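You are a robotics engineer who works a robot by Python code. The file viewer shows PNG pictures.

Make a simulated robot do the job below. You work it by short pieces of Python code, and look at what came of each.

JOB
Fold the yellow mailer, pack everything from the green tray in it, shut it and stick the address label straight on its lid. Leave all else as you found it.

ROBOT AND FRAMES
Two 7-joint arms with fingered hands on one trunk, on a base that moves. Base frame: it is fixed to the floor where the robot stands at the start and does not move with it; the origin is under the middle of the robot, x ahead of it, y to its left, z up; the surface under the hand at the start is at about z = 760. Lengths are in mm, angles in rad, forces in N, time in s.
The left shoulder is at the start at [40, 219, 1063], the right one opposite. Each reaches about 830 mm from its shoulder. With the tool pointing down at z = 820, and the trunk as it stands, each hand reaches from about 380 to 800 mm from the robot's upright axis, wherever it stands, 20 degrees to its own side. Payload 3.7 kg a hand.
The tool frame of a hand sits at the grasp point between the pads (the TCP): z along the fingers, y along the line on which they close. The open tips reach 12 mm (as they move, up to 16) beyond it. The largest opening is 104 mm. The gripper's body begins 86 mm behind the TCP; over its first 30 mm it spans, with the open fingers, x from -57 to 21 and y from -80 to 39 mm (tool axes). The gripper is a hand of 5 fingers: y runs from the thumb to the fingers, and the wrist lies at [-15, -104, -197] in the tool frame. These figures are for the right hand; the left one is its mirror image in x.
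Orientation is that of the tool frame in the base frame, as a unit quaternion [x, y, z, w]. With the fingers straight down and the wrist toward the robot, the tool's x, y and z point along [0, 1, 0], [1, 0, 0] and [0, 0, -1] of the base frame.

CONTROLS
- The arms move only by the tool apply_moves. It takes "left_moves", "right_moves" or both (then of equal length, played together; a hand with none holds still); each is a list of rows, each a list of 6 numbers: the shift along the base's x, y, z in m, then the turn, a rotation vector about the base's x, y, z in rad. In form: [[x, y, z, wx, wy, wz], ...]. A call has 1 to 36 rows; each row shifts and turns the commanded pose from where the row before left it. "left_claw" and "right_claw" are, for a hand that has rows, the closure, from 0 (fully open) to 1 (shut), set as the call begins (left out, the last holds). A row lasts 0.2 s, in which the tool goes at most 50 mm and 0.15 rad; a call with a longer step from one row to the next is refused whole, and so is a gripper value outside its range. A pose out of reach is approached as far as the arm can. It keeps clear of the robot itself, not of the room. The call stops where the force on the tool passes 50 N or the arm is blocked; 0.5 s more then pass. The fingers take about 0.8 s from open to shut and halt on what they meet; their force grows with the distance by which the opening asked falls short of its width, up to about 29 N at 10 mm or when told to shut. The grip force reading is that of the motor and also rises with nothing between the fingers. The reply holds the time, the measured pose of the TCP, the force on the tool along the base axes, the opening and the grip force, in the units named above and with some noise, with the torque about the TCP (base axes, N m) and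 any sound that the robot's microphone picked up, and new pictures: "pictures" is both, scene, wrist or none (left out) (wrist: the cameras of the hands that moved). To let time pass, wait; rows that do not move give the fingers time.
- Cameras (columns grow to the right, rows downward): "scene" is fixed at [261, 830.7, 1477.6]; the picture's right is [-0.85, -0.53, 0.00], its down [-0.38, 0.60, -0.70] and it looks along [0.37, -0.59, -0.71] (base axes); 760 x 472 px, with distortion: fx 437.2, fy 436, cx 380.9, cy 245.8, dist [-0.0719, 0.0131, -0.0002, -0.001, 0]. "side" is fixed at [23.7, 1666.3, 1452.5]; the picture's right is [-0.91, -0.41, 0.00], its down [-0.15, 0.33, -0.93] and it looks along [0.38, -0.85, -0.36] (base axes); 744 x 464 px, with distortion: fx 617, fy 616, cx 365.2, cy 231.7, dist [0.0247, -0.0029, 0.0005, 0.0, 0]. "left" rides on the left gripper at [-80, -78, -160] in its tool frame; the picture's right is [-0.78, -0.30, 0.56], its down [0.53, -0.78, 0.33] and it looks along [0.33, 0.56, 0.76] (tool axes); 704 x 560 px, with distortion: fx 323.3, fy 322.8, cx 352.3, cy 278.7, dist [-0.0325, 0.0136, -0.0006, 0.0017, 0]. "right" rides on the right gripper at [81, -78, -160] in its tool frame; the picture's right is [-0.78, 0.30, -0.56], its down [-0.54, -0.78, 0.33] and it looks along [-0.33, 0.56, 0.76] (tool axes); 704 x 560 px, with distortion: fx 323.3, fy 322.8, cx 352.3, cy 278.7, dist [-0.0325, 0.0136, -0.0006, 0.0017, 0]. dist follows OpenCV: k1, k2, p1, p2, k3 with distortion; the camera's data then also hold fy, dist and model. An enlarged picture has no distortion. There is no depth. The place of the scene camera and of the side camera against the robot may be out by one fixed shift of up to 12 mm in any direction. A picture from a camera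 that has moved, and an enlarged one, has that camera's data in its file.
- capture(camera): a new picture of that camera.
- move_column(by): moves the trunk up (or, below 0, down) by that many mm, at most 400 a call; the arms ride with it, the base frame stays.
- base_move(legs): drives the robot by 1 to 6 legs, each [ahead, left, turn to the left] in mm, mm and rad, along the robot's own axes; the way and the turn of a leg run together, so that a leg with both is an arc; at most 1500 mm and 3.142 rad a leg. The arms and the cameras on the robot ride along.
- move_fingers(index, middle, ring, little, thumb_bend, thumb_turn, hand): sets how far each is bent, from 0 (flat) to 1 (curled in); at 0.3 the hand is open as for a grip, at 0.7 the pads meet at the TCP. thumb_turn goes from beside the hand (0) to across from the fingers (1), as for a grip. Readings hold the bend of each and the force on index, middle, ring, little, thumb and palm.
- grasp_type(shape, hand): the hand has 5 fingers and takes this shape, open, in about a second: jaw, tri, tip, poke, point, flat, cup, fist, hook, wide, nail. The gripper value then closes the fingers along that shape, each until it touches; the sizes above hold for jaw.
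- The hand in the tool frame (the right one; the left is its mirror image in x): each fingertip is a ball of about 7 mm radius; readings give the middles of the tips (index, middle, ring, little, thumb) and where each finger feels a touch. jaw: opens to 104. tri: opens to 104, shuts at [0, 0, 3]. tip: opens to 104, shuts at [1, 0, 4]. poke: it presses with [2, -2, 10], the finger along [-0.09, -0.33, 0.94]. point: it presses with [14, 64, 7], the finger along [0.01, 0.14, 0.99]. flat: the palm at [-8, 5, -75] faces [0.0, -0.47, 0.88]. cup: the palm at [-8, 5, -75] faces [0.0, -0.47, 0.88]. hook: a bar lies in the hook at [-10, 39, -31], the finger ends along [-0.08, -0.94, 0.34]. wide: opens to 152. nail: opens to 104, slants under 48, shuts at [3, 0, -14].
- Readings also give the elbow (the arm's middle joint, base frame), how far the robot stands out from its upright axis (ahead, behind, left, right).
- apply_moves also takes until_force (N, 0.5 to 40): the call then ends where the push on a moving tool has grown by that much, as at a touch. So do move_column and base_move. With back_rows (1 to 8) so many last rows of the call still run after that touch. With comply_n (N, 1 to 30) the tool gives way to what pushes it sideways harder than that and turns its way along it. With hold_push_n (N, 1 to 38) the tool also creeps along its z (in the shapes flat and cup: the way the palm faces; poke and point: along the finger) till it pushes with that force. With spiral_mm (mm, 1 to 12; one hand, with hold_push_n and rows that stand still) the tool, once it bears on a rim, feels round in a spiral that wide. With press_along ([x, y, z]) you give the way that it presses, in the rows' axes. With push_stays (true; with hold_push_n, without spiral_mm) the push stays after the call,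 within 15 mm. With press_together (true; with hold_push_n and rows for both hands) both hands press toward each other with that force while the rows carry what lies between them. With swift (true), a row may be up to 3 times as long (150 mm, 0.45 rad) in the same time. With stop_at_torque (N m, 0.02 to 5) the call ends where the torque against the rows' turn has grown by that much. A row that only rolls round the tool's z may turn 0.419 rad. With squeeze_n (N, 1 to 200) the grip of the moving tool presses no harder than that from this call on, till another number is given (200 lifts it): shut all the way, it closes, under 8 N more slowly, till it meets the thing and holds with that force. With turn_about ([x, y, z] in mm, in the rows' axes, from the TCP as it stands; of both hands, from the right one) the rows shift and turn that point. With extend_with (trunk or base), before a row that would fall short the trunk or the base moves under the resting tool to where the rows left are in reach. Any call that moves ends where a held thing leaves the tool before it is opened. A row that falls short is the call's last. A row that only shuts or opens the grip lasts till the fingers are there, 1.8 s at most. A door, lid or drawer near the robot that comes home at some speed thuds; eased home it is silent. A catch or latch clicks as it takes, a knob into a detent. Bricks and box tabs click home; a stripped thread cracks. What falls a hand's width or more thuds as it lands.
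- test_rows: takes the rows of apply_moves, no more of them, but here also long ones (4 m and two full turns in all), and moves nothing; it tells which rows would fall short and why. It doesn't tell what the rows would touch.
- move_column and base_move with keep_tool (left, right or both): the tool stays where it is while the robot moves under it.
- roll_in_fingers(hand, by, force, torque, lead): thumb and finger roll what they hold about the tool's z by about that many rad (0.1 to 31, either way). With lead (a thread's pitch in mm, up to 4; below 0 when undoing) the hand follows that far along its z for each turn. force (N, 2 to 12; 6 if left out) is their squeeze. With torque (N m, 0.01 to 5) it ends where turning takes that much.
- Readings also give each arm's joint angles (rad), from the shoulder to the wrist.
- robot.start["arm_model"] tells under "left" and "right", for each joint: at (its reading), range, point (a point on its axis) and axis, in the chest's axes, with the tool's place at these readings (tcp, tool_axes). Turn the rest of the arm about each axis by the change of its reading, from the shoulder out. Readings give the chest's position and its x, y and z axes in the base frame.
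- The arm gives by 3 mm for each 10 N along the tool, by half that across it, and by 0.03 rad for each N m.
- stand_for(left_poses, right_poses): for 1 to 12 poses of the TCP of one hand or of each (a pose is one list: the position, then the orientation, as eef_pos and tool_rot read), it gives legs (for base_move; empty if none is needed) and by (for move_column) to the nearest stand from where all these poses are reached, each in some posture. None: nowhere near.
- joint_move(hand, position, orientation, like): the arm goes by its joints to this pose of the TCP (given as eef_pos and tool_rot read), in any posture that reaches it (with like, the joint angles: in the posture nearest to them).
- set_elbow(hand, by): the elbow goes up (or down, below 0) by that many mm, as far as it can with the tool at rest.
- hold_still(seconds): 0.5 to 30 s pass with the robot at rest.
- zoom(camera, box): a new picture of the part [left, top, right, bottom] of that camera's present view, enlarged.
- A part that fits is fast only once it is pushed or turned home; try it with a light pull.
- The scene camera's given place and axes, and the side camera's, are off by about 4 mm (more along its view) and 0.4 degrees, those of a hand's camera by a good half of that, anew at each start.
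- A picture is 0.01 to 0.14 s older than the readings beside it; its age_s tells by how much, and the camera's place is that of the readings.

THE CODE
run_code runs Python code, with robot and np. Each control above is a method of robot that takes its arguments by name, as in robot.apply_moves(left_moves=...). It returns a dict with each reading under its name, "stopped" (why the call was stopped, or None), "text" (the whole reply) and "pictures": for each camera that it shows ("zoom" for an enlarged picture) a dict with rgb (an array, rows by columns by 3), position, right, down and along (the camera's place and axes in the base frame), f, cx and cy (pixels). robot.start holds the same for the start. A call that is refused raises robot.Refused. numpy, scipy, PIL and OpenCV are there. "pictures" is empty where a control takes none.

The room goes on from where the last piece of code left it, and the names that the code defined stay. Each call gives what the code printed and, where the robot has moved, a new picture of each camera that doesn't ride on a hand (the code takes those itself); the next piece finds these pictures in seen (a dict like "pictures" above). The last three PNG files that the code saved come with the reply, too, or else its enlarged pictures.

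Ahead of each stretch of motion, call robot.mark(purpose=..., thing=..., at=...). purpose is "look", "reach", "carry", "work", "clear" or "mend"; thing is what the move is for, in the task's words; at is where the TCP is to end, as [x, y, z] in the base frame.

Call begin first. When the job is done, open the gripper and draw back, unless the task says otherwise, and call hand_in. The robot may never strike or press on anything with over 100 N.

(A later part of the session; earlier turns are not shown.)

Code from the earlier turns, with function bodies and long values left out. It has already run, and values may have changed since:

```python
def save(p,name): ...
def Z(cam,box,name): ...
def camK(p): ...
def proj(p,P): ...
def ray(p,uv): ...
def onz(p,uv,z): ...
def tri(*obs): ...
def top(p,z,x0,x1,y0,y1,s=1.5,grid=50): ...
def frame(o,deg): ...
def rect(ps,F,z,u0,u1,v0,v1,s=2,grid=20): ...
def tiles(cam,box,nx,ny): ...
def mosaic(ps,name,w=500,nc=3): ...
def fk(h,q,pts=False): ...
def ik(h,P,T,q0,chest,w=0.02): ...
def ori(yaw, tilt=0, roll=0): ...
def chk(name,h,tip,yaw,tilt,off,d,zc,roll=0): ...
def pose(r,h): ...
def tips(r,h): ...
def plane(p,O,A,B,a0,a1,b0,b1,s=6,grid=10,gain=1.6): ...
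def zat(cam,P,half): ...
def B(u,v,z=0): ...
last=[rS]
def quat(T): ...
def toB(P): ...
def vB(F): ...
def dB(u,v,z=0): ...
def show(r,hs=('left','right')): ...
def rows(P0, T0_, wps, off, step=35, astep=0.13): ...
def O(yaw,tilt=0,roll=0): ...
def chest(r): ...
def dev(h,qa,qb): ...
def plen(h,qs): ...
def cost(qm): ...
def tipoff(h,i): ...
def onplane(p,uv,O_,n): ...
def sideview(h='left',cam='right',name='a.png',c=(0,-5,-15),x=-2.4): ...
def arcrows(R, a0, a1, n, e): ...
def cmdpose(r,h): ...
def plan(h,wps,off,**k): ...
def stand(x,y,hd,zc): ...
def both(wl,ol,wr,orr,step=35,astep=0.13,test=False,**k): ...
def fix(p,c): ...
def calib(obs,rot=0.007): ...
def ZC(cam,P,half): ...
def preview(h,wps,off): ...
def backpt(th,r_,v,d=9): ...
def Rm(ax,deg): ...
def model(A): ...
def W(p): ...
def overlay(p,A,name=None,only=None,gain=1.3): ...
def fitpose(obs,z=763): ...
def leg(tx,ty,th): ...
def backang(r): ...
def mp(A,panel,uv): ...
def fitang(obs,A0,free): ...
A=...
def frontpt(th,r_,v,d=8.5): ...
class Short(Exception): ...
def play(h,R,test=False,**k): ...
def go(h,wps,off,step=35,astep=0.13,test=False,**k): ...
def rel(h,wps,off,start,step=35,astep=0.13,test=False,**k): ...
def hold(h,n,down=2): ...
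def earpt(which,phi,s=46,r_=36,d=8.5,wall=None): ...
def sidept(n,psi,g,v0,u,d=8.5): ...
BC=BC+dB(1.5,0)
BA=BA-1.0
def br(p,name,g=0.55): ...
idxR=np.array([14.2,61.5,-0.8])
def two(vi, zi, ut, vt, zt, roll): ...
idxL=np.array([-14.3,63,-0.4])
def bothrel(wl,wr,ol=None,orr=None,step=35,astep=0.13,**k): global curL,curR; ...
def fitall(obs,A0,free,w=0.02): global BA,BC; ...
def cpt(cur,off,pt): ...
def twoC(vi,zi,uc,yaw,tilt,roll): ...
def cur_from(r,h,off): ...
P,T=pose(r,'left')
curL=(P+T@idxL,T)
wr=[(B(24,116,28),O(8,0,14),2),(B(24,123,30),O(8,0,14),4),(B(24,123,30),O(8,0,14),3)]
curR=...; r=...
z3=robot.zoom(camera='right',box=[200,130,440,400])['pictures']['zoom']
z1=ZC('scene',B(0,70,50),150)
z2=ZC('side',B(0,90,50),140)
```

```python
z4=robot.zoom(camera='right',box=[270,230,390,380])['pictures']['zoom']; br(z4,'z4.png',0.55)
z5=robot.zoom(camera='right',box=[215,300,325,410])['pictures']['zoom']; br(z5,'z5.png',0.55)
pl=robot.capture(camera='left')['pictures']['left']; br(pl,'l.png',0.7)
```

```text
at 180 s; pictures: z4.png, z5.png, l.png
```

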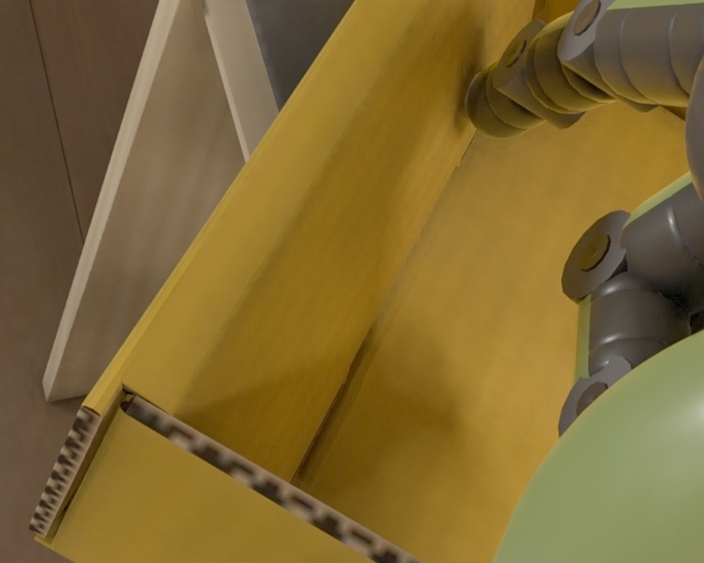

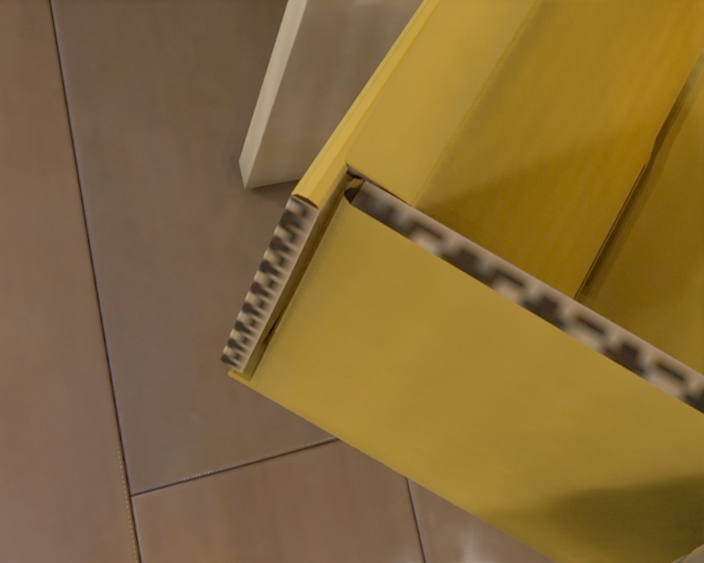

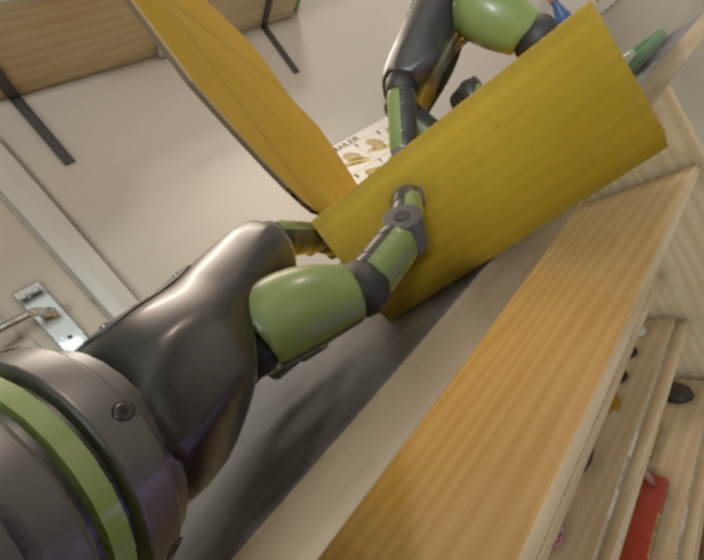

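```python
obs=[(z1,'base',(-38.7,-108),(384,87)),(z1,'base',(-75,116),(513,347)),(z1,'outL',(-75,182),(527,292)),(z2,'base',(-75,116),(516,315)),(z2,'outL',(-75,182),(523,213)),(z2,'outL',(75,182),(283,243)),
     (pl,'base',(-75,116),(665,147)),(pl,'base',(75,116),(390,320)),(pl,'outL',(-75,182),(594,5)),(pl,'outL',(75,182),(314,222))]
A1=fitall(obs,dict(A,topL=90,inL=73,back=90,front=90,efL=90,ebL=90),['outL'])
show(r)
for nm,p,uv,z in [('base corner',z5,(236,372),1.5),('outer top',z5,(303,205),68),('front top',z5,(357,194),68),('hinge2',z5,(412,205),69),('foot',z5,(578,297),4),('foot',z5,(648,165),4),('foot',z5,(700,55),5),('foot',z4,(462,160),4)]:
    print(nm,toB(onz(p,uv,760+z)).round(1))
print('cam',toB(np.array(z5['position'])).round(0))
overlay(z4,A1,'o1.png');overlay(z5,A1,'o2.png');overlay(pl,A1,'o3.png')
```

```text
BC [482.4 379.4 760. ] BA 41.1 moved uv -0.2 16.1 turn 0.2
{'back': 90, 'lid': 2, 'front': 90, 'efL': 90, 'ebL': 90, 'outL': 89.0, 'topL': 90, 'inL': 73} res [ 4.  0. -0. -2.  0. -1.  2. -2.  1.  1.  4.  4.  0. -3. -5. -0. -5.  0.
 -2.  1.]
t 179.7 stopped: None
  left tcpB [ 96.  114.6  -2.7] F(uvz) [ 4.1 12.2 -0.7] ff [1.1, 0.1, 0.0, 0.1, 12.0, 0.0] q [ 0.43  0.3  -0.32  1.17  1.86 -1.05 -1.56] elb [ 72. 656. 857.]
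     tipsB [[81.9, 71.7, 40.0], [109.7, 159.5, 32.0], [124.0, 165.8, 33.1], [136.5, 167.3, 36.0], [29.6, 129.9, 48.0]]
  right tcpB [-33.1  77.8  25.8] F(uvz) [ -5.2 -14.7   4.6] ff [12.4, 0.0, 0.0, 0.0, 4.1, 0.0] q [ 0.67  0.57 -1.01  1.98  0.68 -1.16  0.69] elb [319.  15. 917.]
     tipsB [[27.9, 91.1, 28.0], [-37.2, 54.5, 79.0], [-39.1, 38.4, 80.4], [-38.8, 25.3, 81.7], [-89.5, 76.6, 24.5]]
  # right joints allow a turn about the tool's z of: [2.269, -3.491]
base corner [-74.  116.4   1.5]
outer top [-75.4 116.9  68. ]
front top [-72.5 113.8  68. ]
hinge2 [-71.4 109.6  69. ]
foot [-47.5  86.3   4. ]
foot [-27.7  86.2   4. ]
foot [-10.4  86.9   5. ]
foot [27.4 86.2  4. ]
cam [-117.  110.  197.]
at 180 s; pictures: o1.png, o2.png, o3.png
```

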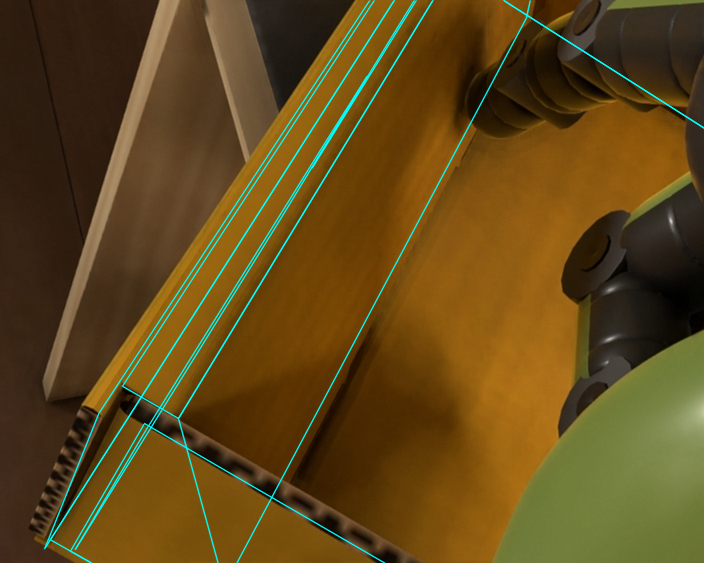

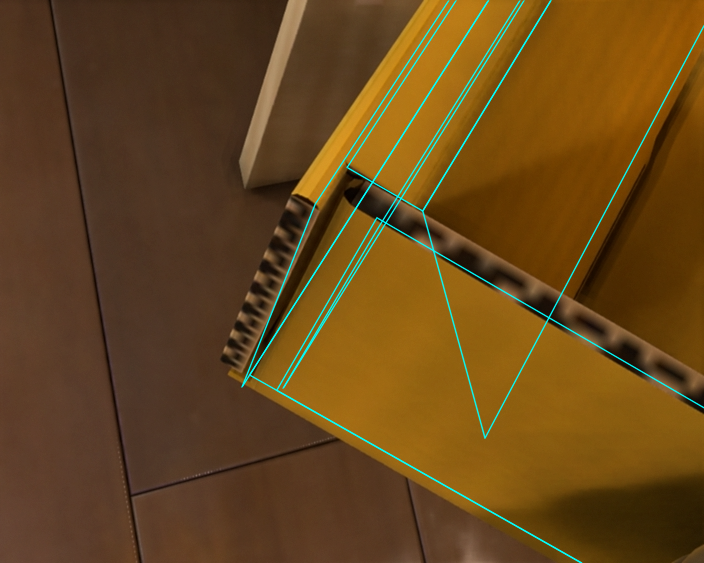

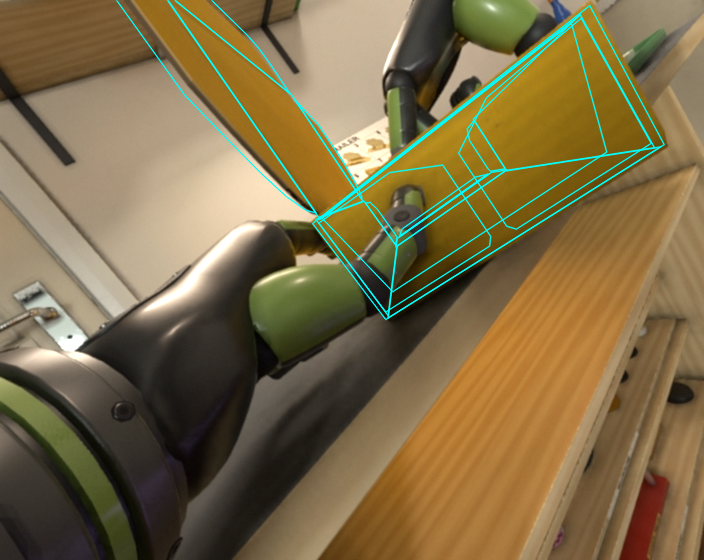

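```python
A.update(A1)
def sh(cur,du,dv,dz,n=1): return (cur[0]+dB(du,dv,dz),cur[1],n)
print(dB(1,0,0))
wl=[sh(curL,0,-4,-1,3),sh(curL,0,-8,-2,3),sh(curL,0,-8,-2,3)]
wr=[sh(curR,-1,6,4,3),sh(curR,-2,13,7,3),sh(curR,-2,13,7,3)]
r=bothrel(wl,wr); print(r['left_touch'],r['right_touch'],r['left_fingertips'],r['right_fingertips'])
z4=robot.zoom(camera='right',box=[200,130,440,400])['pictures']['zoom']; br(z4,'z4.png',0.55)
z1=ZC('scene',B(0,70,50),150); br(z1,'z1.png',0.7)
z2=ZC('side',B(0,90,50),140); br(z2,'z2.png',0.7)
```

```text
[0.75399754 0.65687724 0.        ]
rows 9 9
t 181.6 stopped: None
  left tcpB [ 94.9 105.5  -2.2] F(uvz) [ 1.4 12.9  1.1] ff [0.7, 0.0, 0.1, 0.0, 13.1, 0.0] q [ 0.44  0.29 -0.33  1.16  1.86 -1.05 -1.56] elb [ 81. 654. 856.]
     tipsB [[79.1, 63.3, 42.9], [108.9, 150.4, 32.3], [123.3, 156.6, 33.5], [135.8, 158.0, 36.3], [25.2, 125.3, 48.5]]
  right tcpB [-35.8  92.3  30. ] F(uvz) [ -0.9 -12.1  -0.4] ff [12.0, 0.0, 0.0, 0.1, 2.6, 0.0] q [ 0.68  0.54 -1.02  2.    0.65 -1.21  0.73] elb [319.  29. 913.]
     tipsB [[25.2, 105.3, 31.0], [-39.2, 69.5, 83.5], [-41.0, 53.4, 84.9], [-40.7, 40.3, 86.3], [-91.0, 91.3, 30.1]]
  # left joints allow a turn about the tool's z of: [1.92, -0.698]
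  # right joints allow a turn about the tool's z of: [2.269, -3.491]
left mean [ 2.  13.2  1.8]
right mean [ -2.1 -13.    0. ]
[[-20.1, 63.0, 0.5], None, None, None, [-76.3, 29.1, -39.6]] [[9.6, 65.6, 5.1], None, None, None, [3.1, -40.7, -39.6]] [[-13.4, 62.3, -0.1], [11.1, -6.7, -56.9], [25.1, -10.7, -62.8], [37.4, -10.1, -66.4], [-71.0, 25.6, -46.0]] [[6.7, 62.1, 0.2], [-9.7, -6.0, -57.1], [-24.8, -9.5, -62.1], [-37.2, -10.6, -66.4], [4.6, -55.0, 1.3]]
at 182 s; pictures: scene, side, z4.png, z1.png, z2.png
```

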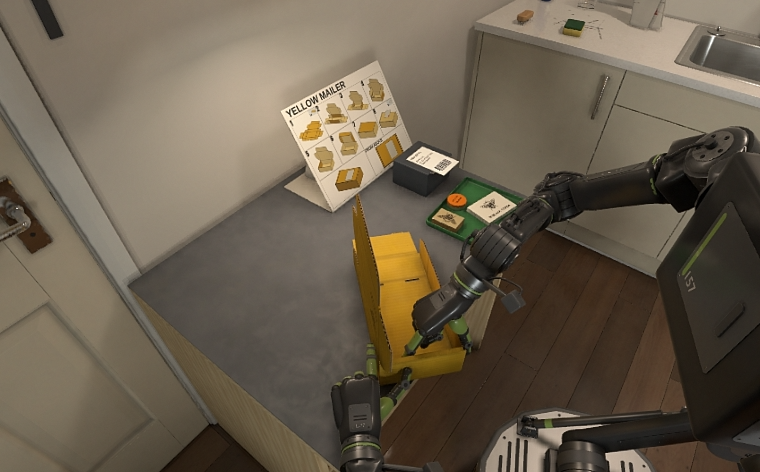

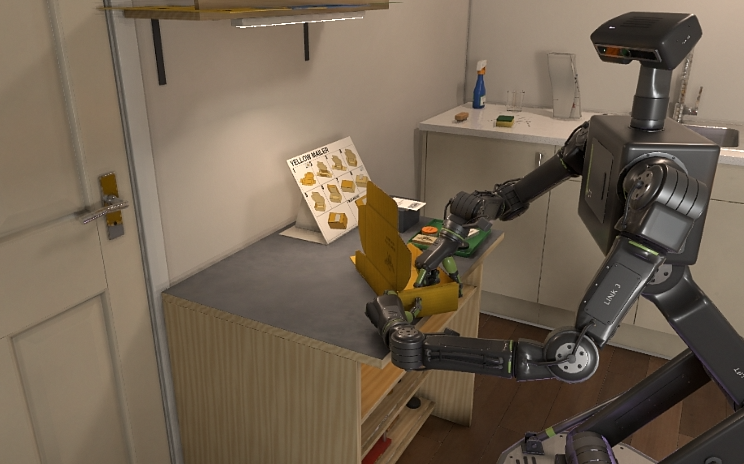

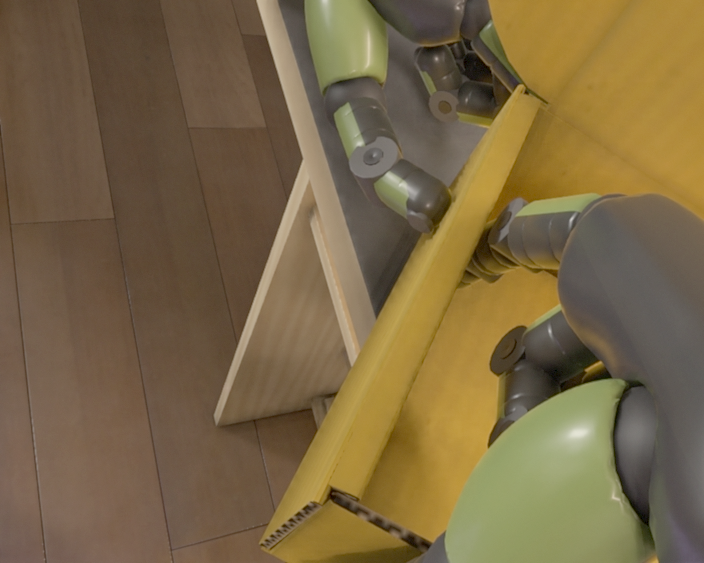

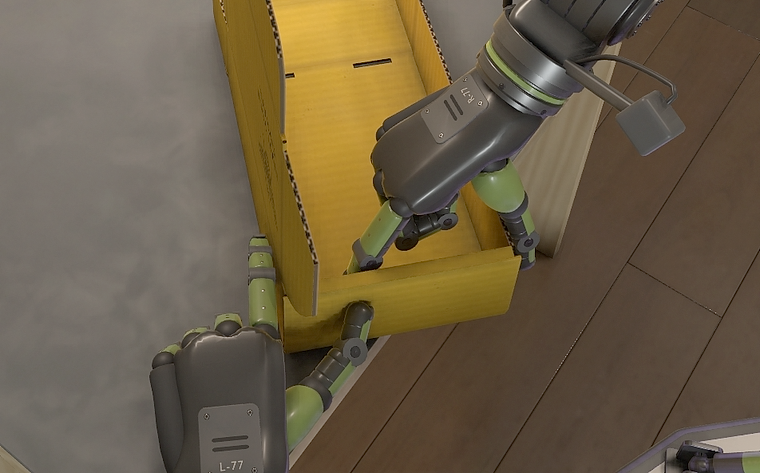

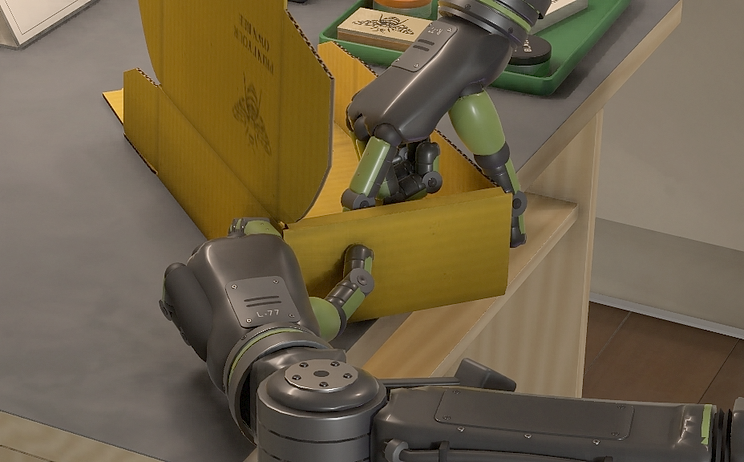

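```python
wr=[sh(curR,-2,0,-5,3),sh(curR,-4,0,-11,4),sh(curR,-4,0,-11,3)]
try:
    r=rel('right',wr,idxR,curR); curR=wr[-1][:2]
except Short as e: print(e); r=last[0]
show(r); print(r['left_touch'],r['right_touch'])
z4=robot.zoom(camera='right',box=[200,130,440,440])['pictures']['zoom']; br(z4,'z4.png',0.55)
z1=ZC('scene',B(0,70,50),150); br(z1,'z1.png',0.7)
z2=ZC('side',B(0,90,50),140); br(z2,'z2.png',0.7)
```

```text
t 183.7 stopped: None
  right tcpB [-37.   93.   25.2] F(uvz) [ -1.5 -14.8   9.5] ff [13.9, 0.2, 0.0, 0.1, 3.3, 0.0] q [ 0.66  0.55 -1.02  2.    0.63 -1.18  0.73] elb [313.  21. 907.]
     tipsB [[25.4, 104.2, 27.6], [-41.5, 69.9, 78.5], [-43.4, 53.8, 79.9], [-43.3, 40.7, 81.2], [-91.0, 92.4, 24.1]]
  # right joints allow a turn about the tool's z of: [2.269, -3.491]
  # heard: click, click
t 183.7 stopped: None
  left tcpB [ 94.6 105.6  -2.3] F(uvz) [ 1.7 12.9  1.4] ff [0.8, 0.0, 0.0, 0.1, 13.2, 0.0] q [ 0.44  0.29 -0.33  1.16  1.86 -1.05 -1.57] elb [ 77. 650. 856.]
     tipsB [[78.8, 63.3, 42.7], [108.5, 150.5, 32.3], [122.9, 156.7, 33.5], [135.3, 158.2, 36.4], [24.7, 123.9, 48.9]]
  right tcpB [-37.   93.   25.2] F(uvz) [ -1.5 -14.8   9.5] ff [13.9, 0.2, 0.0, 0.1, 3.3, 0.0] q [ 0.66  0.55 -1.02  2.    0.63 -1.18  0.73] elb [313.  21. 907.]
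     tipsB [[25.4, 104.2, 27.6], [-41.5, 69.9, 78.5], [-43.4, 53.8, 79.9], [-43.3, 40.7, 81.2], [-91.0, 92.4, 24.1]]
  # right joints allow a turn about the tool's z of: [2.269, -3.491]
  # heard: click, click
[[-18.6, 63.1, 1.4], None, None, None, [-76.2, 29.1, -38.6]] [[9.4, 67.3, 4.3], None, None, None, [1.5, -38.8, -46.3]]
at 184 s; pictures: scene, side, z4.png, z1.png, z2.png
```

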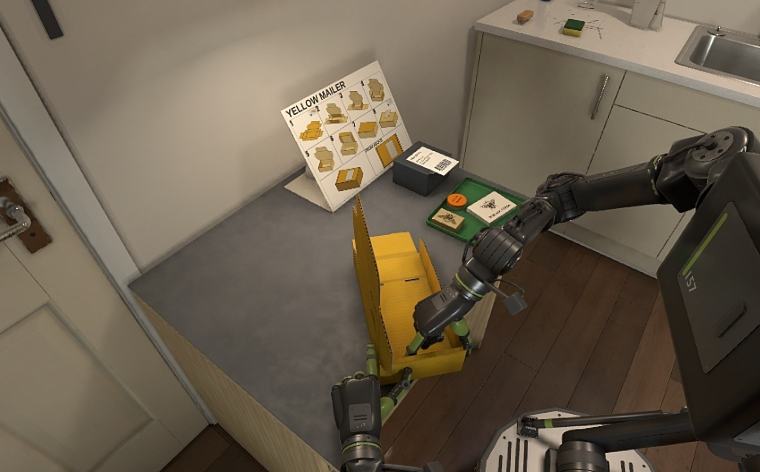

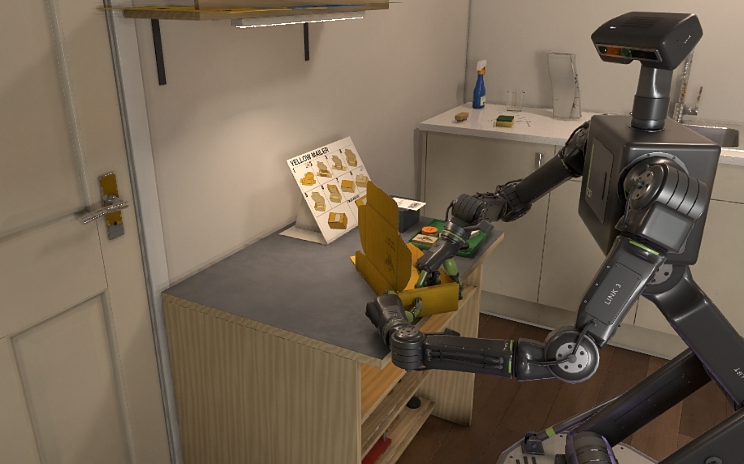

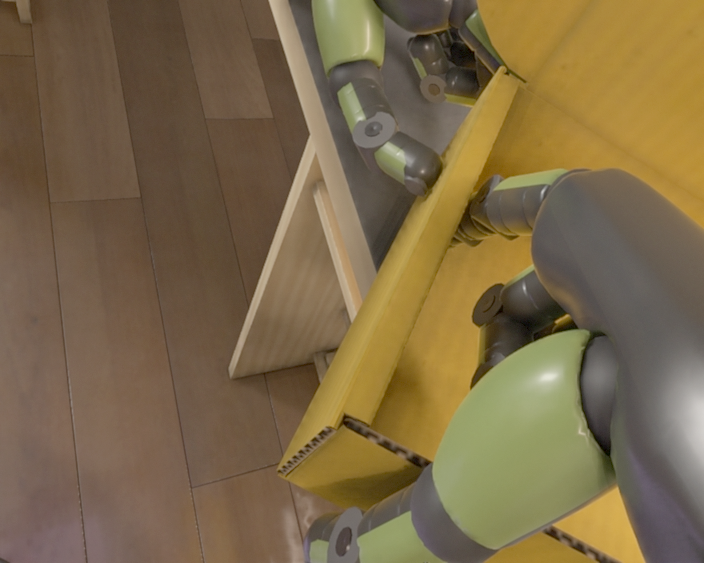

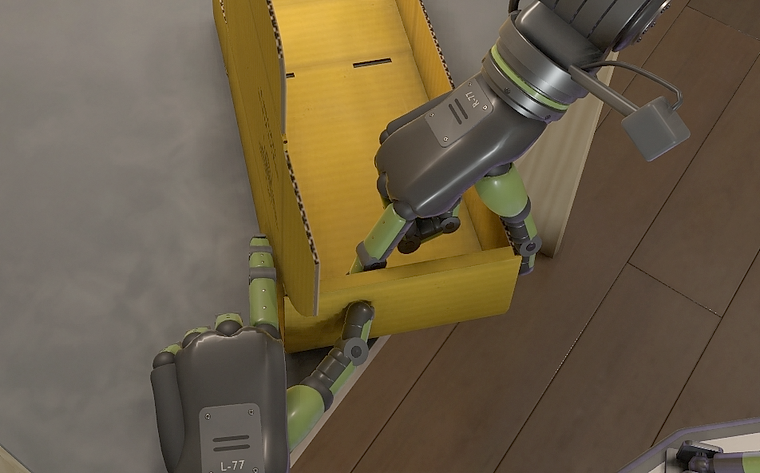

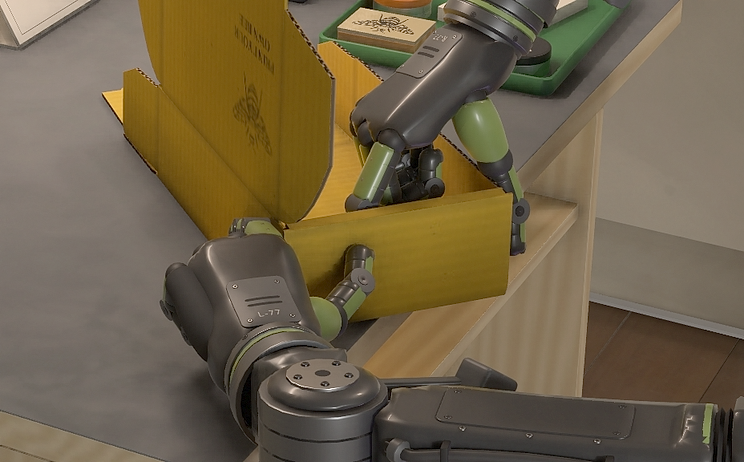

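```python
A.update(dict(topL=90,inL=90,outL=90,front=90,back=90,efL=90,ebL=90))
robot.mark(purpose='clear',thing='left side wall of the yellow mailer',at=[float(x) for x in B(-150,0,150)])
wl=[sh(curL,3,20,2,3),sh(curL,6,70,14,2),(B(30,200,120),O(-90,25),4),(B(-20,120,135),O(-90,5),4)]
wr=[sh(curR,-2,-32,8,3),(B(12,70,70),O(10,0,8),2),(B(-15,40,140),O(25,8,0),4),(B(-90,10,160),O(45,15,0),4)]
preview('right',wr,idxR); preview('left',wl,idxL)
r=bothrel(wl,wr)
z1=ZC('scene',B(0,0,50),190); br(z1,'z1.png',0.7)
z2=ZC('side',B(0,0,50),190); br(z2,'z2.png',0.7)
pl=robot.capture(camera='left')['pictures']['left']; br(pl,'l.png',0.7)
```

```text
  pv [[20.0, 79.0, 31.0], [-45.0, 42.0, 83.0], [-47.0, 26.0, 84.0], [-46.0, 13.0, 85.0], [-96.0, 63.0, 30.0]]
  pv [[15.0, 62.0, 68.0], [-49.0, 27.0, 122.0], [-50.0, 11.0, 125.0], [-49.0, -2.0, 128.0], [-100.0, 41.0, 66.0]]
  pv [[-10.0, 33.0, 140.0], [-73.0, -13.0, 186.0], [-70.0, -29.0, 191.0], [-66.0, -41.0, 195.0], [-114.0, -17.0, 122.0]]
  pv [[-82.0, 5.0, 160.0], [-130.0, -63.0, 197.0], [-122.0, -77.0, 201.0], [-115.0, -88.0, 205.0], [-162.0, -75.0, 128.0]]
  pv [[84.0, 77.0, 41.0], [112.0, 165.0, 32.0], [126.0, 171.0, 33.0], [138.0, 173.0, 36.0], [28.0, 136.0, 48.0]]
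  pv [[87.0, 127.0, 53.0], [115.0, 215.0, 44.0], [129.0, 221.0, 45.0], [141.0, 223.0, 48.0], [31.0, 186.0, 60.0]]
  pv [[31.0, 201.0, 119.0], [55.0, 287.0, 142.0], [69.0, 293.0, 145.0], [82.0, 294.0, 149.0], [-27.0, 252.0, 146.0]]
  pv [[-19.0, 121.0, 135.0], [5.0, 194.0, 185.0], [19.0, 199.0, 191.0], [32.0, 199.0, 194.0], [-77.0, 160.0, 177.0]]
rows 13 13
t 184.8 stopped: stopped in row 4 (left hand): the held thing left the tool; the commanded pose is now the measured one
  left tcpB [ 97.5 114.4  -2.2] F(uvz) [-0.4  0.3 -0.3] ff [0.0, 0.0, 0.0, 0.1, 0.8, 0.1] q [ 0.42  0.3  -0.32  1.19  1.84 -1.03 -1.54] elb [ 70. 655. 853.]
     tipsB [[81.8, 71.9, 41.5], [110.3, 159.2, 33.0], [124.6, 165.6, 34.3], [136.9, 167.3, 37.2], [34.4, 124.7, 47.8]]
  right tcpB [-42.2  77.2  24.6] F(uvz) [-0.  -0.4 -0.4] ff [0.7, 0.0, 0.1, 0.0, 0.1, 0.1] q [ 0.66  0.59 -1.    2.    0.71 -1.15  0.67] elb [318.   8. 919.]
     tipsB [[16.5, 97.5, 26.8], [-45.3, 53.6, 77.7], [-46.7, 37.4, 79.0], [-46.1, 24.3, 80.2], [-95.0, 73.9, 23.2]]
  # left joints allow a turn about the tool's z of: [1.92, -0.698]
  # right joints allow a turn about the tool's z of: [2.269, -3.491]
  # stopped in row 4 (left hand): the held thing left the tool; the commanded pose is now the measured one
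at 185 s; pictures: scene, side, z1.png, z2.png, l.png
```

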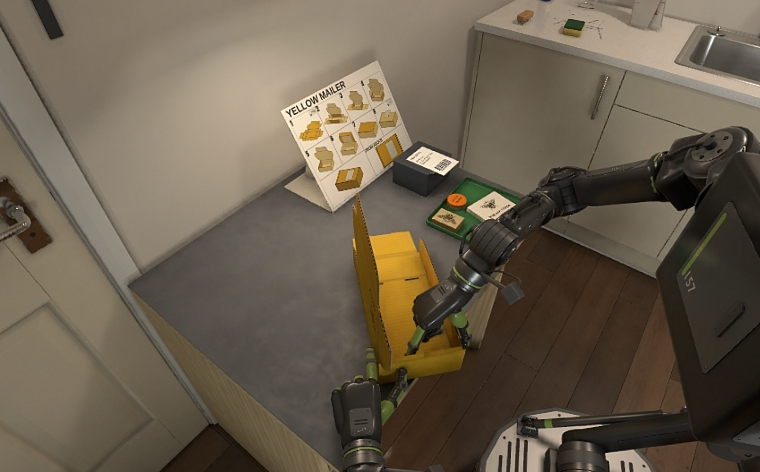

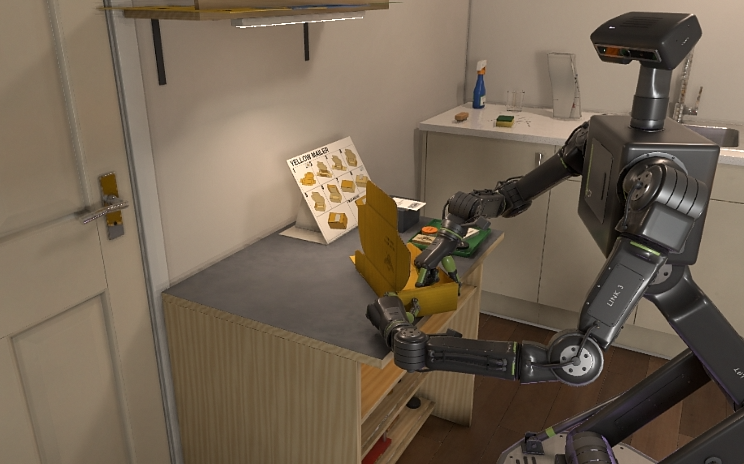

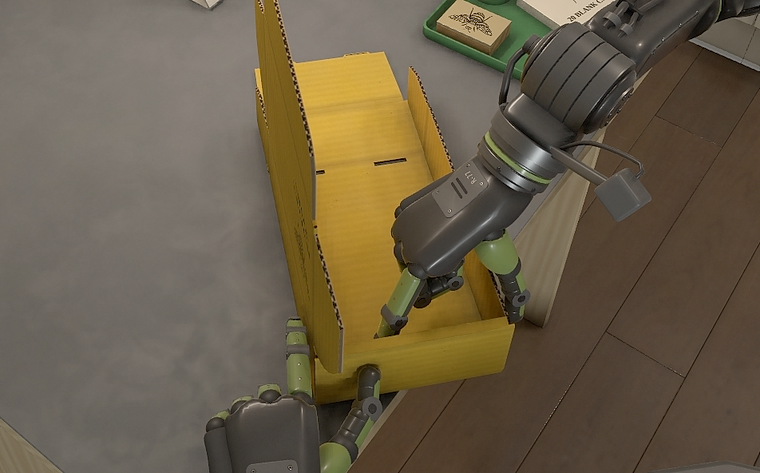

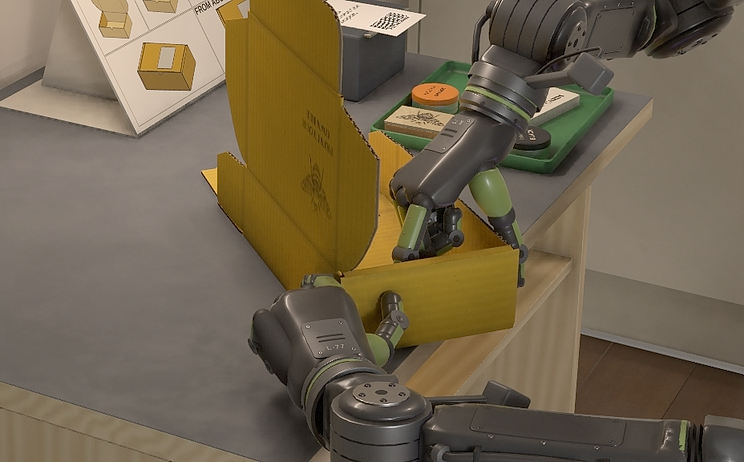

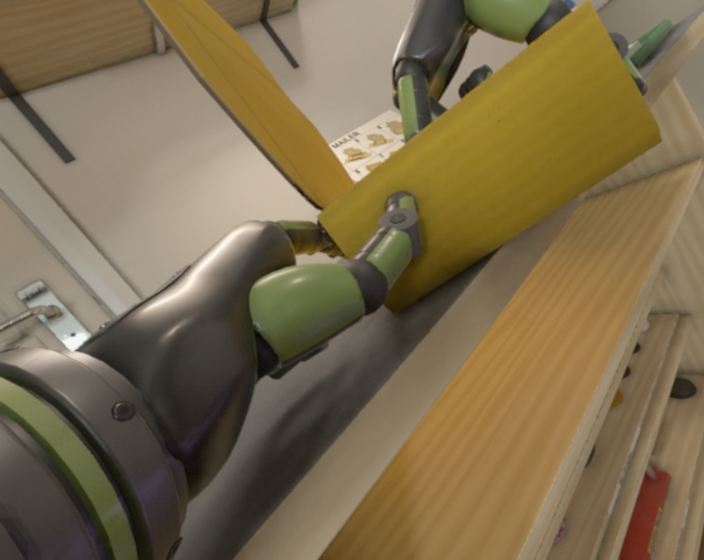

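```python
def sync():
    global curL,curR
    P,T=cmdpose(last[0],'right'); curR=(P+T@idxR,T); P,T=cmdpose(last[0],'left'); curL=(P+T@idxL,T)
sync()
wl=[sh(curL,4,60,12,3),(B(40,200,110),O(-90,25),4),(B(-20,120,135),O(-90,5),5)]
wr=[(B(14,72,62),O(10,0,9),3),(B(-15,40,140),O(25,8,0),4),(B(-90,10,160),O(45,15,0),5)]
r=bothrel(wl,wr)
z1=ZC('scene',B(0,0,50),190); br(z1,'z1.png',0.7)
z2=ZC('side',B(0,0,50),190); br(z2,'z2.png',0.7)
pr=robot.capture(camera='right')['pictures']['right']; br(pr,'r.png',0.7)
```

```text
rows 12 12
t 188.5 stopped: None
  left tcpB [ -5.2 183.2 128.5] F(uvz) [ 0.1 -0.5  0. ] ff [0.0, 0.1, 0.1, 0.0, 0.0, 0.1] q [ 0.69  0.66 -0.63  2.09  1.22 -1.38 -0.18] elb [ 74. 757. 938.]
     tipsB [[-19.6, 122.1, 134.0], [6.0, 194.8, 184.6], [20.0, 199.3, 190.1], [32.3, 198.9, 193.7], [-67.7, 157.6, 172.0]]
  right tcpB [-121.6  -42.1  143.3] F(uvz) [ 0.3  0.4 -0.2] ff [0.1, 0.0, 0.0, 0.0, 0.1, 0.0] q [ 0.68  1.19 -0.74  2.14  1.71 -0.88 -0.51] elb [ 274. -137. 1032.]
     tipsB [[-88.8, 8.7, 158.2], [-129.2, -63.6, 196.9], [-121.8, -77.5, 200.8], [-114.5, -87.9, 204.6], [-159.3, -74.2, 128.3]]
  # left joints allow a turn about the tool's z of: [3.142, -1.396]
  # right joints allow a turn about the tool's z of: [2.618, -3.142]
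at 189 s; pictures: scene, side, z1.png, z2.png, r.png
```

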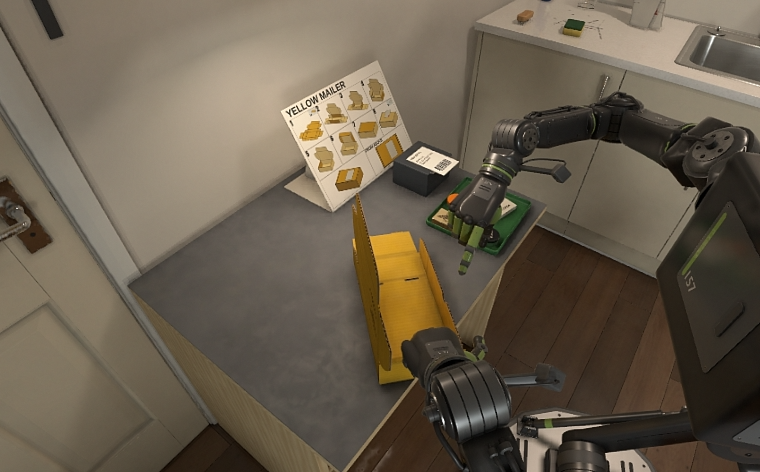

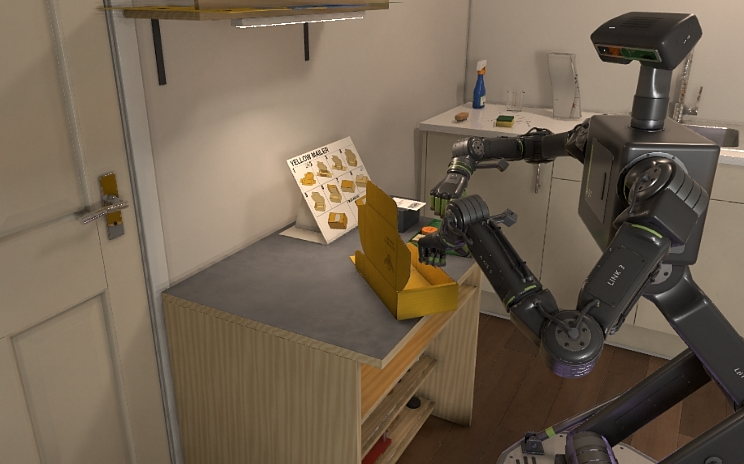

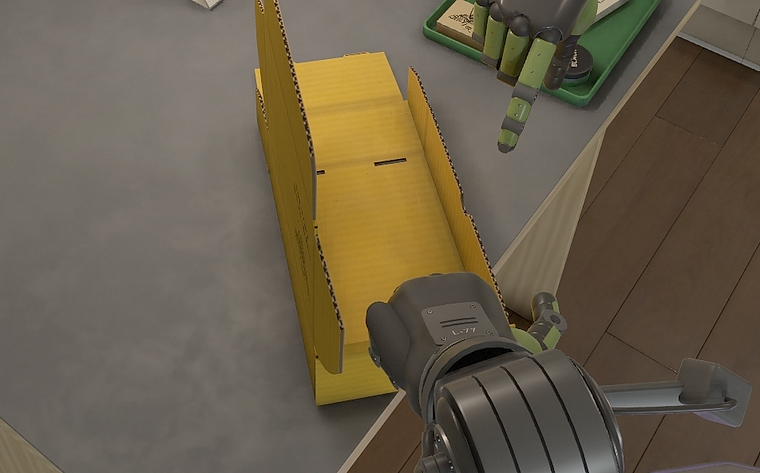

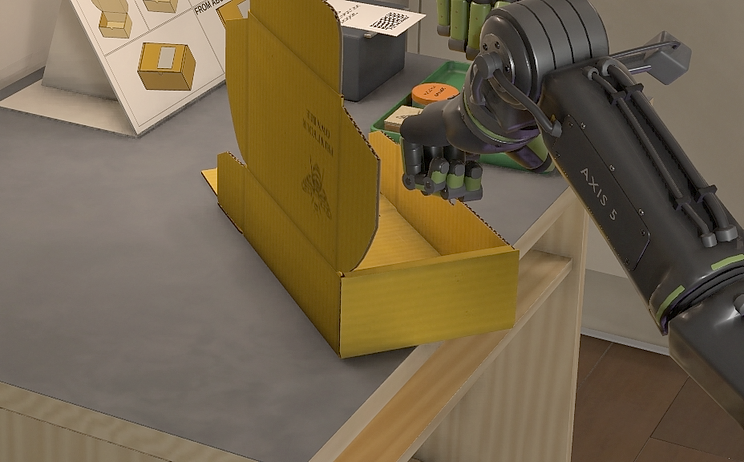

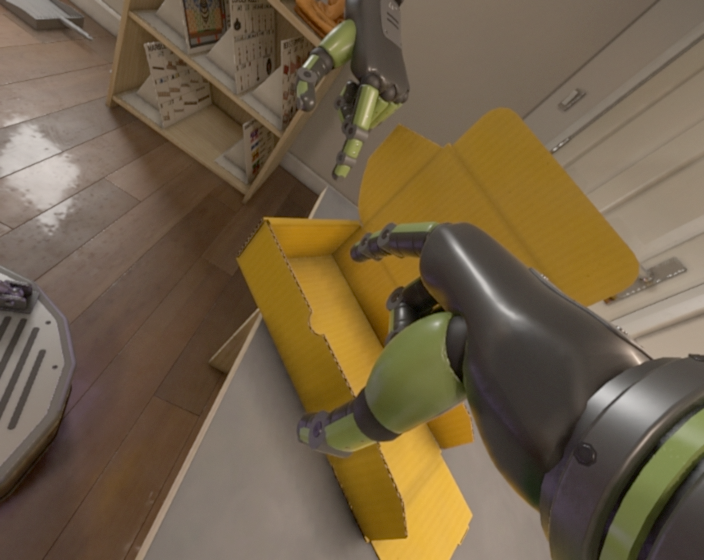

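```python
obs=[(z1,'base',(-38.7,-108),(390,162)),(z1,'base',(75,116),(317,405)),(z1,'inR',(-68,-254),(384,52)),(z1,'inR',(68,-254),(255,69)),(z2,'base',(-75,116),(514,327)),(z2,'base',(75,116),(341,358)),(z2,'outL',(-75,182),(519,250)),(z2,'outL',(75,182),(341,277)),
     (z1,'front',(-140.5,0),(463,205),0.3),(z2,'wingL',(258,162),(377,160)),(z2,'ebR',(124,-180),(217,170),0.5)]
A=fitall(obs,A,['front','back','lid'])
print('shelf foot',onz(pr,(245,197),0).round(0),onz(pr,(110,105),0).round(0))
overlay(z1,A,'o1.png');overlay(z2,A,'o2.png')
BC_now,BA_now=BC.copy(),BA
BC=np.array([514,455,760.]); BA=-30
z0=np.zeros(3); flatR=np.array([11.8,96,-24.7])
keys=[('Lpinch','left',(-12,111.5,40),O(-90,0),z0),('Lsweep0','left',(0,-170,30),O(-90,0),np.array([11,59,4.])),('Lsweep1','left',(0,-88,10),O(-90,0),np.array([11,59,4.])),('Lhold','left',(0,30,10),O(-90,0),np.array([11,59,4.])),
 ('RearF0','right',(-92,-160,42),O(90,38),idxR),('RearF1','right',(-35,-85,42),O(90,38),idxR),('RearB0','right',(90,-165,42),O(65,38),idxR),('RearB1','right',(35,-85,42),O(65,38),idxR),('Rpress','right',(30,-225,8),O(60,5),idxR),
 ('Runder','right',(-50,-232,-12),O(50,33),flatR),('Rup','right',(-30,-190,85),O(75,25),flatR),('Rup2','right',(-10,-100,110),O(90,10),flatR),('Rpinch','right',(10,-111,22),O(90,0),z0)]
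for s in [(40,500,-20,1122),(70,540,-28,1122),(60,470,-12,1122)]: stand(*s)
BC,BA=BC_now.copy(),BA_now
```

```text
BC [487.3 376.8 760. ] BA 43.6 moved uv 2.0 -5.2 turn 2.5
{'back': 82.3, 'lid': 14.6, 'front': 93.4, 'efL': 90, 'ebL': 90, 'outL': 90, 'topL': 90, 'inL': 90} res [ 0.  0. -1. -1.  0.  0. -1.  1.  2. -0. -1. -0.  1.  0.  0.  2. -0. -1.
  0.  0. -2. -8.]
shelf foot [ 325. 1499.    0.] [-320. 1532.    0.]
stand 40 500 -20 1122
  Lpinch   [ 0.74  0.68 -0.58  1.4   1.53 -1.65 -1.32] 0 0.0 elb [389. 809. 948.] wr(chest) [ 501.  332. -125.]
  Lsweep0  [ 0.74  0.31 -0.77  1.58  1.25 -1.51 -0.88] 0 0.0 elb [384. 697. 907.] wr(chest) [ 464.  113. -131.]
  Lsweep1  [ 0.69  0.46 -0.69  1.54  1.34 -1.53 -1.06] 0 0.0 elb [381. 746. 910.] wr(chest) [ 478.  194. -151.]
  Lhold    [ 0.7   0.63 -0.58  1.4   1.47 -1.61 -1.32] 0 0.0 elb [382. 797. 932.] wr(chest) [ 498.  310. -151.]
  RearF0   [ 0.13  0.78 -0.6   1.86  1.98 -0.78 -1.41] 0 0.0 elb [-29.  62. 893.] wr(chest) [ 328. -275. -267.]
  RearF1   [ 0.38  0.56 -0.73  1.63  1.86 -0.79 -1.31] 0 0.0 elb [ 57.  94. 871.] wr(chest) [ 397. -211. -267.]
  RearB0   [ 0.32  0.65 -0.59  1.6   1.82 -0.52 -1.18] 0 0.0 elb [ 29.  74. 882.] wr(chest) [ 400. -281. -267.]
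  RearB1   [ 0.22  0.48 -0.6   1.76  1.27 -0.48 -0.78] 0 0.0 elb [ 28. 125. 846.] wr(chest) [ 360. -193. -267.]
  Rpress   [ 0.29  0.78 -0.52  2.    0.98 -1.06 -0.22] 0 0.0 elb [  5.  50. 904.] wr(chest) [ 356. -265. -173.]
  Runder   [-0.34  0.87 -0.57  1.95  0.83  0.06 -0.34] 0 0.0 elb [-130.   78.  915.] wr(chest) [ 188. -289. -338.]
  Rup      [ 0.1   0.95 -0.5   2.04  1.57 -0.66 -0.84] 0 0.0 elb [-51.  31. 933.] wr(chest) [ 315. -304. -205.]
  Rup2     [ 0.68  0.65 -0.76  1.85  1.39 -1.18 -0.6 ] 0 0.0 elb [105.  51. 928.] wr(chest) [ 421. -205. -117.]
  Rpinch   [ 0.8   0.36 -0.95  1.61  1.14 -1.24 -0.48] 0 0.0 elb [179. 112. 920.] wr(chest) [ 448.  -97. -143.]
stand 70 540 -28 1122
  Lpinch   [ 0.56  0.83 -0.5   1.65  1.57 -1.53 -1.15] 0 0.0 elb [430. 854. 946.] wr(chest) [ 442.  349. -125.]
  Lsweep0  [ 0.67  0.37 -0.75  1.72  1.19 -1.46 -0.72] 0 0.0 elb [431. 713. 898.] wr(chest) [ 436.  127. -131.]
  Lsweep1  [ 0.59  0.55 -0.66  1.72  1.3  -1.46 -0.89] 0 0.0 elb [427. 773. 902.] wr(chest) [ 438.  209. -151.]
  Lhold    [ 0.52  0.76 -0.5   1.64  1.49 -1.51 -1.15] 0 0.0 elb [423. 839. 926.] wr(chest) [ 443.  327. -151.]
  RearF0   [ 0.22  0.75 -0.64  1.77  2.03 -0.94 -1.47] 0 0.0 elb [-37. 112. 892.] wr(chest) [ 355. -276. -267.]
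  RearF1   [ 0.44  0.52 -0.76  1.56  1.91 -0.93 -1.38] 0 0.0 elb [ 49. 137. 873.] wr(chest) [ 414. -203. -267.]
  RearB0   [ 0.4   0.59 -0.62  1.49  1.9  -0.68 -1.3 ] 0 0.0 elb [ 29. 123. 881.] wr(chest) [ 428. -272. -267.]
  RearB1   [ 0.33  0.53 -0.74  1.71  1.54 -0.49 -0.97] 0 0.0 elb [ 23. 146. 862.] wr(chest) [ 376. -190. -267.]
  Rpress   [ 0.46  0.82 -0.71  1.9   1.15 -0.99 -0.35] 0 0.0 elb [ -4.  76. 928.] wr(chest) [ 382. -263. -173.]
  Runder   [ 0.07  1.06 -1.04  1.87  0.91  0.22 -0.24] 0 0.0 elb [-106.   80.  954.] wr(chest) [ 218. -309. -338.]
  Rup      [ 1.6   1.02 -2.36  1.93  0.45  0.3   0.67] 0 0.0 elb [  35.   12. 1113.] wr(chest) [ 346. -307. -205.]
  Rup2     [ 1.93  0.5  -2.52  1.78  0.15  0.38  1.3 ] 0 0.0 elb [ 172.   75. 1208.] wr(chest) [ 437. -194. -117.]
  Rpinch   [ 1.86  0.14 -2.52  1.59  0.03  0.27  1.63] 0 0.0 elb [ 258.  156. 1196.] wr(chest) [ 449.  -83. -143.]
stand 60 470 -12 1122
  Lpinch   [ 0.8   0.58 -0.65  1.36  1.51 -1.69 -1.37] 0 0.0 elb [379. 794. 946.] wr(chest) [ 517.  284. -125.]
  Lsweep0  [ 0.75  0.24 -0.83  1.59  1.25 -1.55 -0.92] 0 0.0 elb [373. 689. 903.] wr(chest) [ 449.   72. -131.]
  Lsweep1  [ 0.72  0.38 -0.75  1.54  1.34 -1.57 -1.1 ] 0 0.0 elb [369. 736. 907.] wr(chest) [ 474.  150. -151.]
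  Lhold    [ 0.75  0.54 -0.65  1.37  1.45 -1.65 -1.37] 0 0.0 elb [372. 782. 931.] wr(chest) [ 511.  263. -151.]
  RearF0   [-0.16  0.86 -0.45  2.04  1.96 -0.61 -1.43] 0 0.0 elb [-13.  20. 910.] wr(chest) [ 260. -292. -267.]
  RearF1   [ 0.17  0.67 -0.62  1.84  1.77 -0.65 -1.22] 0 0.0 elb [ 71.  52. 872.] wr(chest) [ 338. -239. -267.]
  RearB0   [ 0.06  0.78 -0.46  1.82  1.73 -0.37 -1.07] 0 0.0 elb [ 38.  28. 892.] wr(chest) [ 332. -309. -267.]
  RearB1   [-0.05  0.44 -0.38  1.95  1.07 -0.52 -0.7 ] 0 0.0 elb [ 30. 121. 832.] wr(chest) [ 304. -216. -267.]
  Rpress   [-0.07  0.72 -0.2   2.2   0.85 -1.13 -0.19] 0 0.0 elb [ 12.  44. 881.] wr(chest) [ 290. -287. -173.]
  Runder   [-0.68  0.72 -0.31  2.04  0.66  0.08 -0.32] 0 0.0 elb [-125.   75.  922.] wr(chest) [ 120. -287. -338.]
  Rup      [-0.27  1.08 -0.3   2.22  1.43 -0.45 -0.69] 0 0.0 elb [-28. -19. 968.] wr(chest) [ 244. -320. -205.]
  Rup2     [ 0.47  0.77 -0.61  2.08  1.29 -1.16 -0.44] 0 0.0 elb [127.  14. 920.] wr(chest) [ 362. -237. -117.]
  Rpinch   [ 0.64  0.46 -0.83  1.84  1.01 -1.29 -0.33] 0 0.0 elb [206.  83. 898.] wr(chest) [ 404. -133. -143.]
at 189 s; pictures: o1.png, o2.png
```

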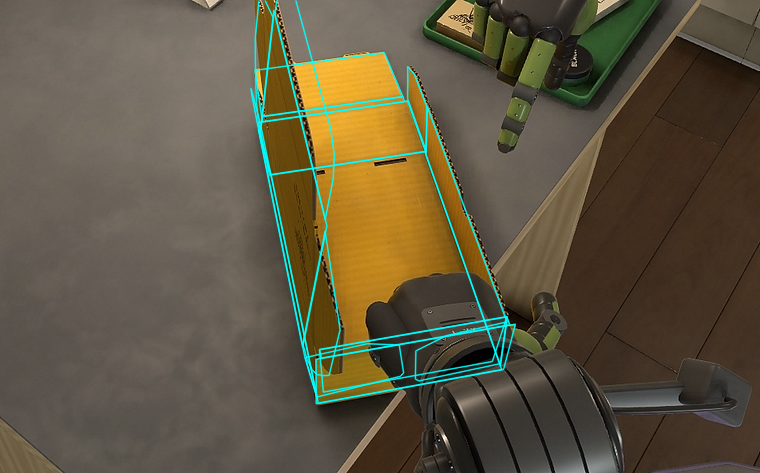

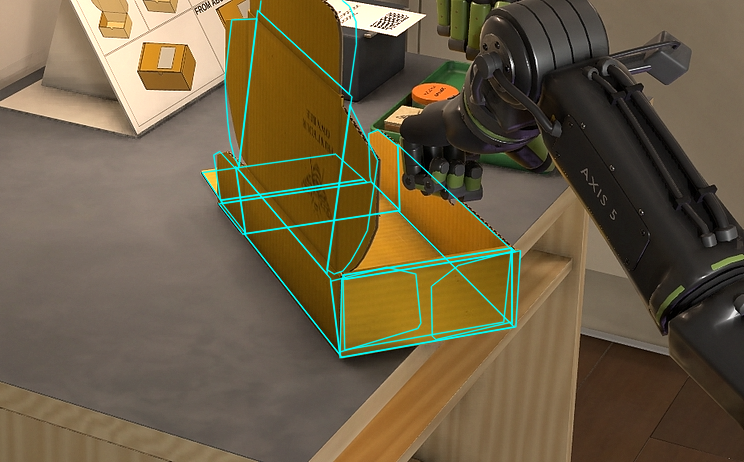

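```python
A.update(back=88,front=88,lid=4)
robot.mark(purpose='reach',thing='finished left wall of the yellow mailer',at=[float(x) for x in B(-14,112,42)])
r=robot.grasp_type(shape='jaw',hand='left'); show(r,('left',))
r=go('left',[(B(-14,122,105),O(-90,0),3),(B(-14,112.5,80),O(-90,0),2),(B(-14,112,42),O(-90,0),3)],z0,left_claw=0.5)
print(r['left_fingertips'],r['left_grip_width'])
r=robot.apply_moves(left_moves=[[0]*6]*3,left_claw=1.0,squeeze_n=16); show(r,('left',)); print(r['left_grip_width'],r['left_gripper_force'],r['left_touch'])
z1=ZC('scene',B(0,0,50),190); br(z1,'z1.png',0.7)
z2=ZC('side',B(0,60,50),150); br(z2,'z2.png',0.7)
```

```text
t 189.4 stopped: None
  left tcpB [  1.4 188.5 128.2] F(uvz) [ 0.5 -0.6  0.2] ff [0.0, 0.1, 0.0, 0.0, 0.0, 0.0] q [ 0.69  0.66 -0.63  2.09  1.22 -1.38 -0.18] elb [ 74. 757. 938.]
     tipsB [[-7.2, 130.6, 130.6], [10.3, 132.4, 128.3], [27.1, 132.0, 131.9], [40.7, 139.9, 147.6], [-0.4, 245.1, 119.9]]
t 191.6 stopped: None
  left tcpB [-15.  111.9  40.3] F(uvz) [0.1 0.  0.1] ff [0.1, 0.1, 0.0, 0.0, 0.0, 0.1] q [ 0.69  0.43 -0.87  1.87  0.91 -1.3  -0.11] elb [113. 699. 904.]
     tipsB [[-20.7, 78.9, 36.5], [-3.6, 79.5, 36.1], [12.7, 78.2, 40.0], [27.1, 74.8, 52.8], [-14.7, 146.0, 37.2]]
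  # left joints allow a turn about the tool's z of: [2.967, -1.571]
[[-5.8, 33.0, 3.7], [11.3, 32.5, 4.1], [27.6, 33.8, 0.1], [42.0, 37.2, -12.7], [0.4, -34.1, 3.3]] 52.3
t 195.0 stopped: None
  left tcpB [-13.4 112.6  40.7] F(uvz) [-1.5 -0.5 -0.1] ff [8.2, 5.2, 1.3, 0.3, 15.1, 0.0] q [ 0.69  0.43 -0.87  1.87  0.91 -1.3  -0.11] elb [115. 704. 903.]
     tipsB [[-19.3, 105.7, 36.1], [-3.7, 106.7, 36.7], [14.2, 107.9, 40.5], [28.4, 109.8, 52.9], [-14.7, 125.3, 37.4]]
  # left joints allow a turn about the tool's z of: [2.967, -1.571]
2.8 16.0 [[-5.4, 2.1, 4.0], [10.3, 0.8, 4.5], [26.0, -1.1, 0.0], [41.5, -0.6, -12.3], [0.1, -7.9, 3.3]]
at 195 s; pictures: scene, side, z1.png, z2.png
```

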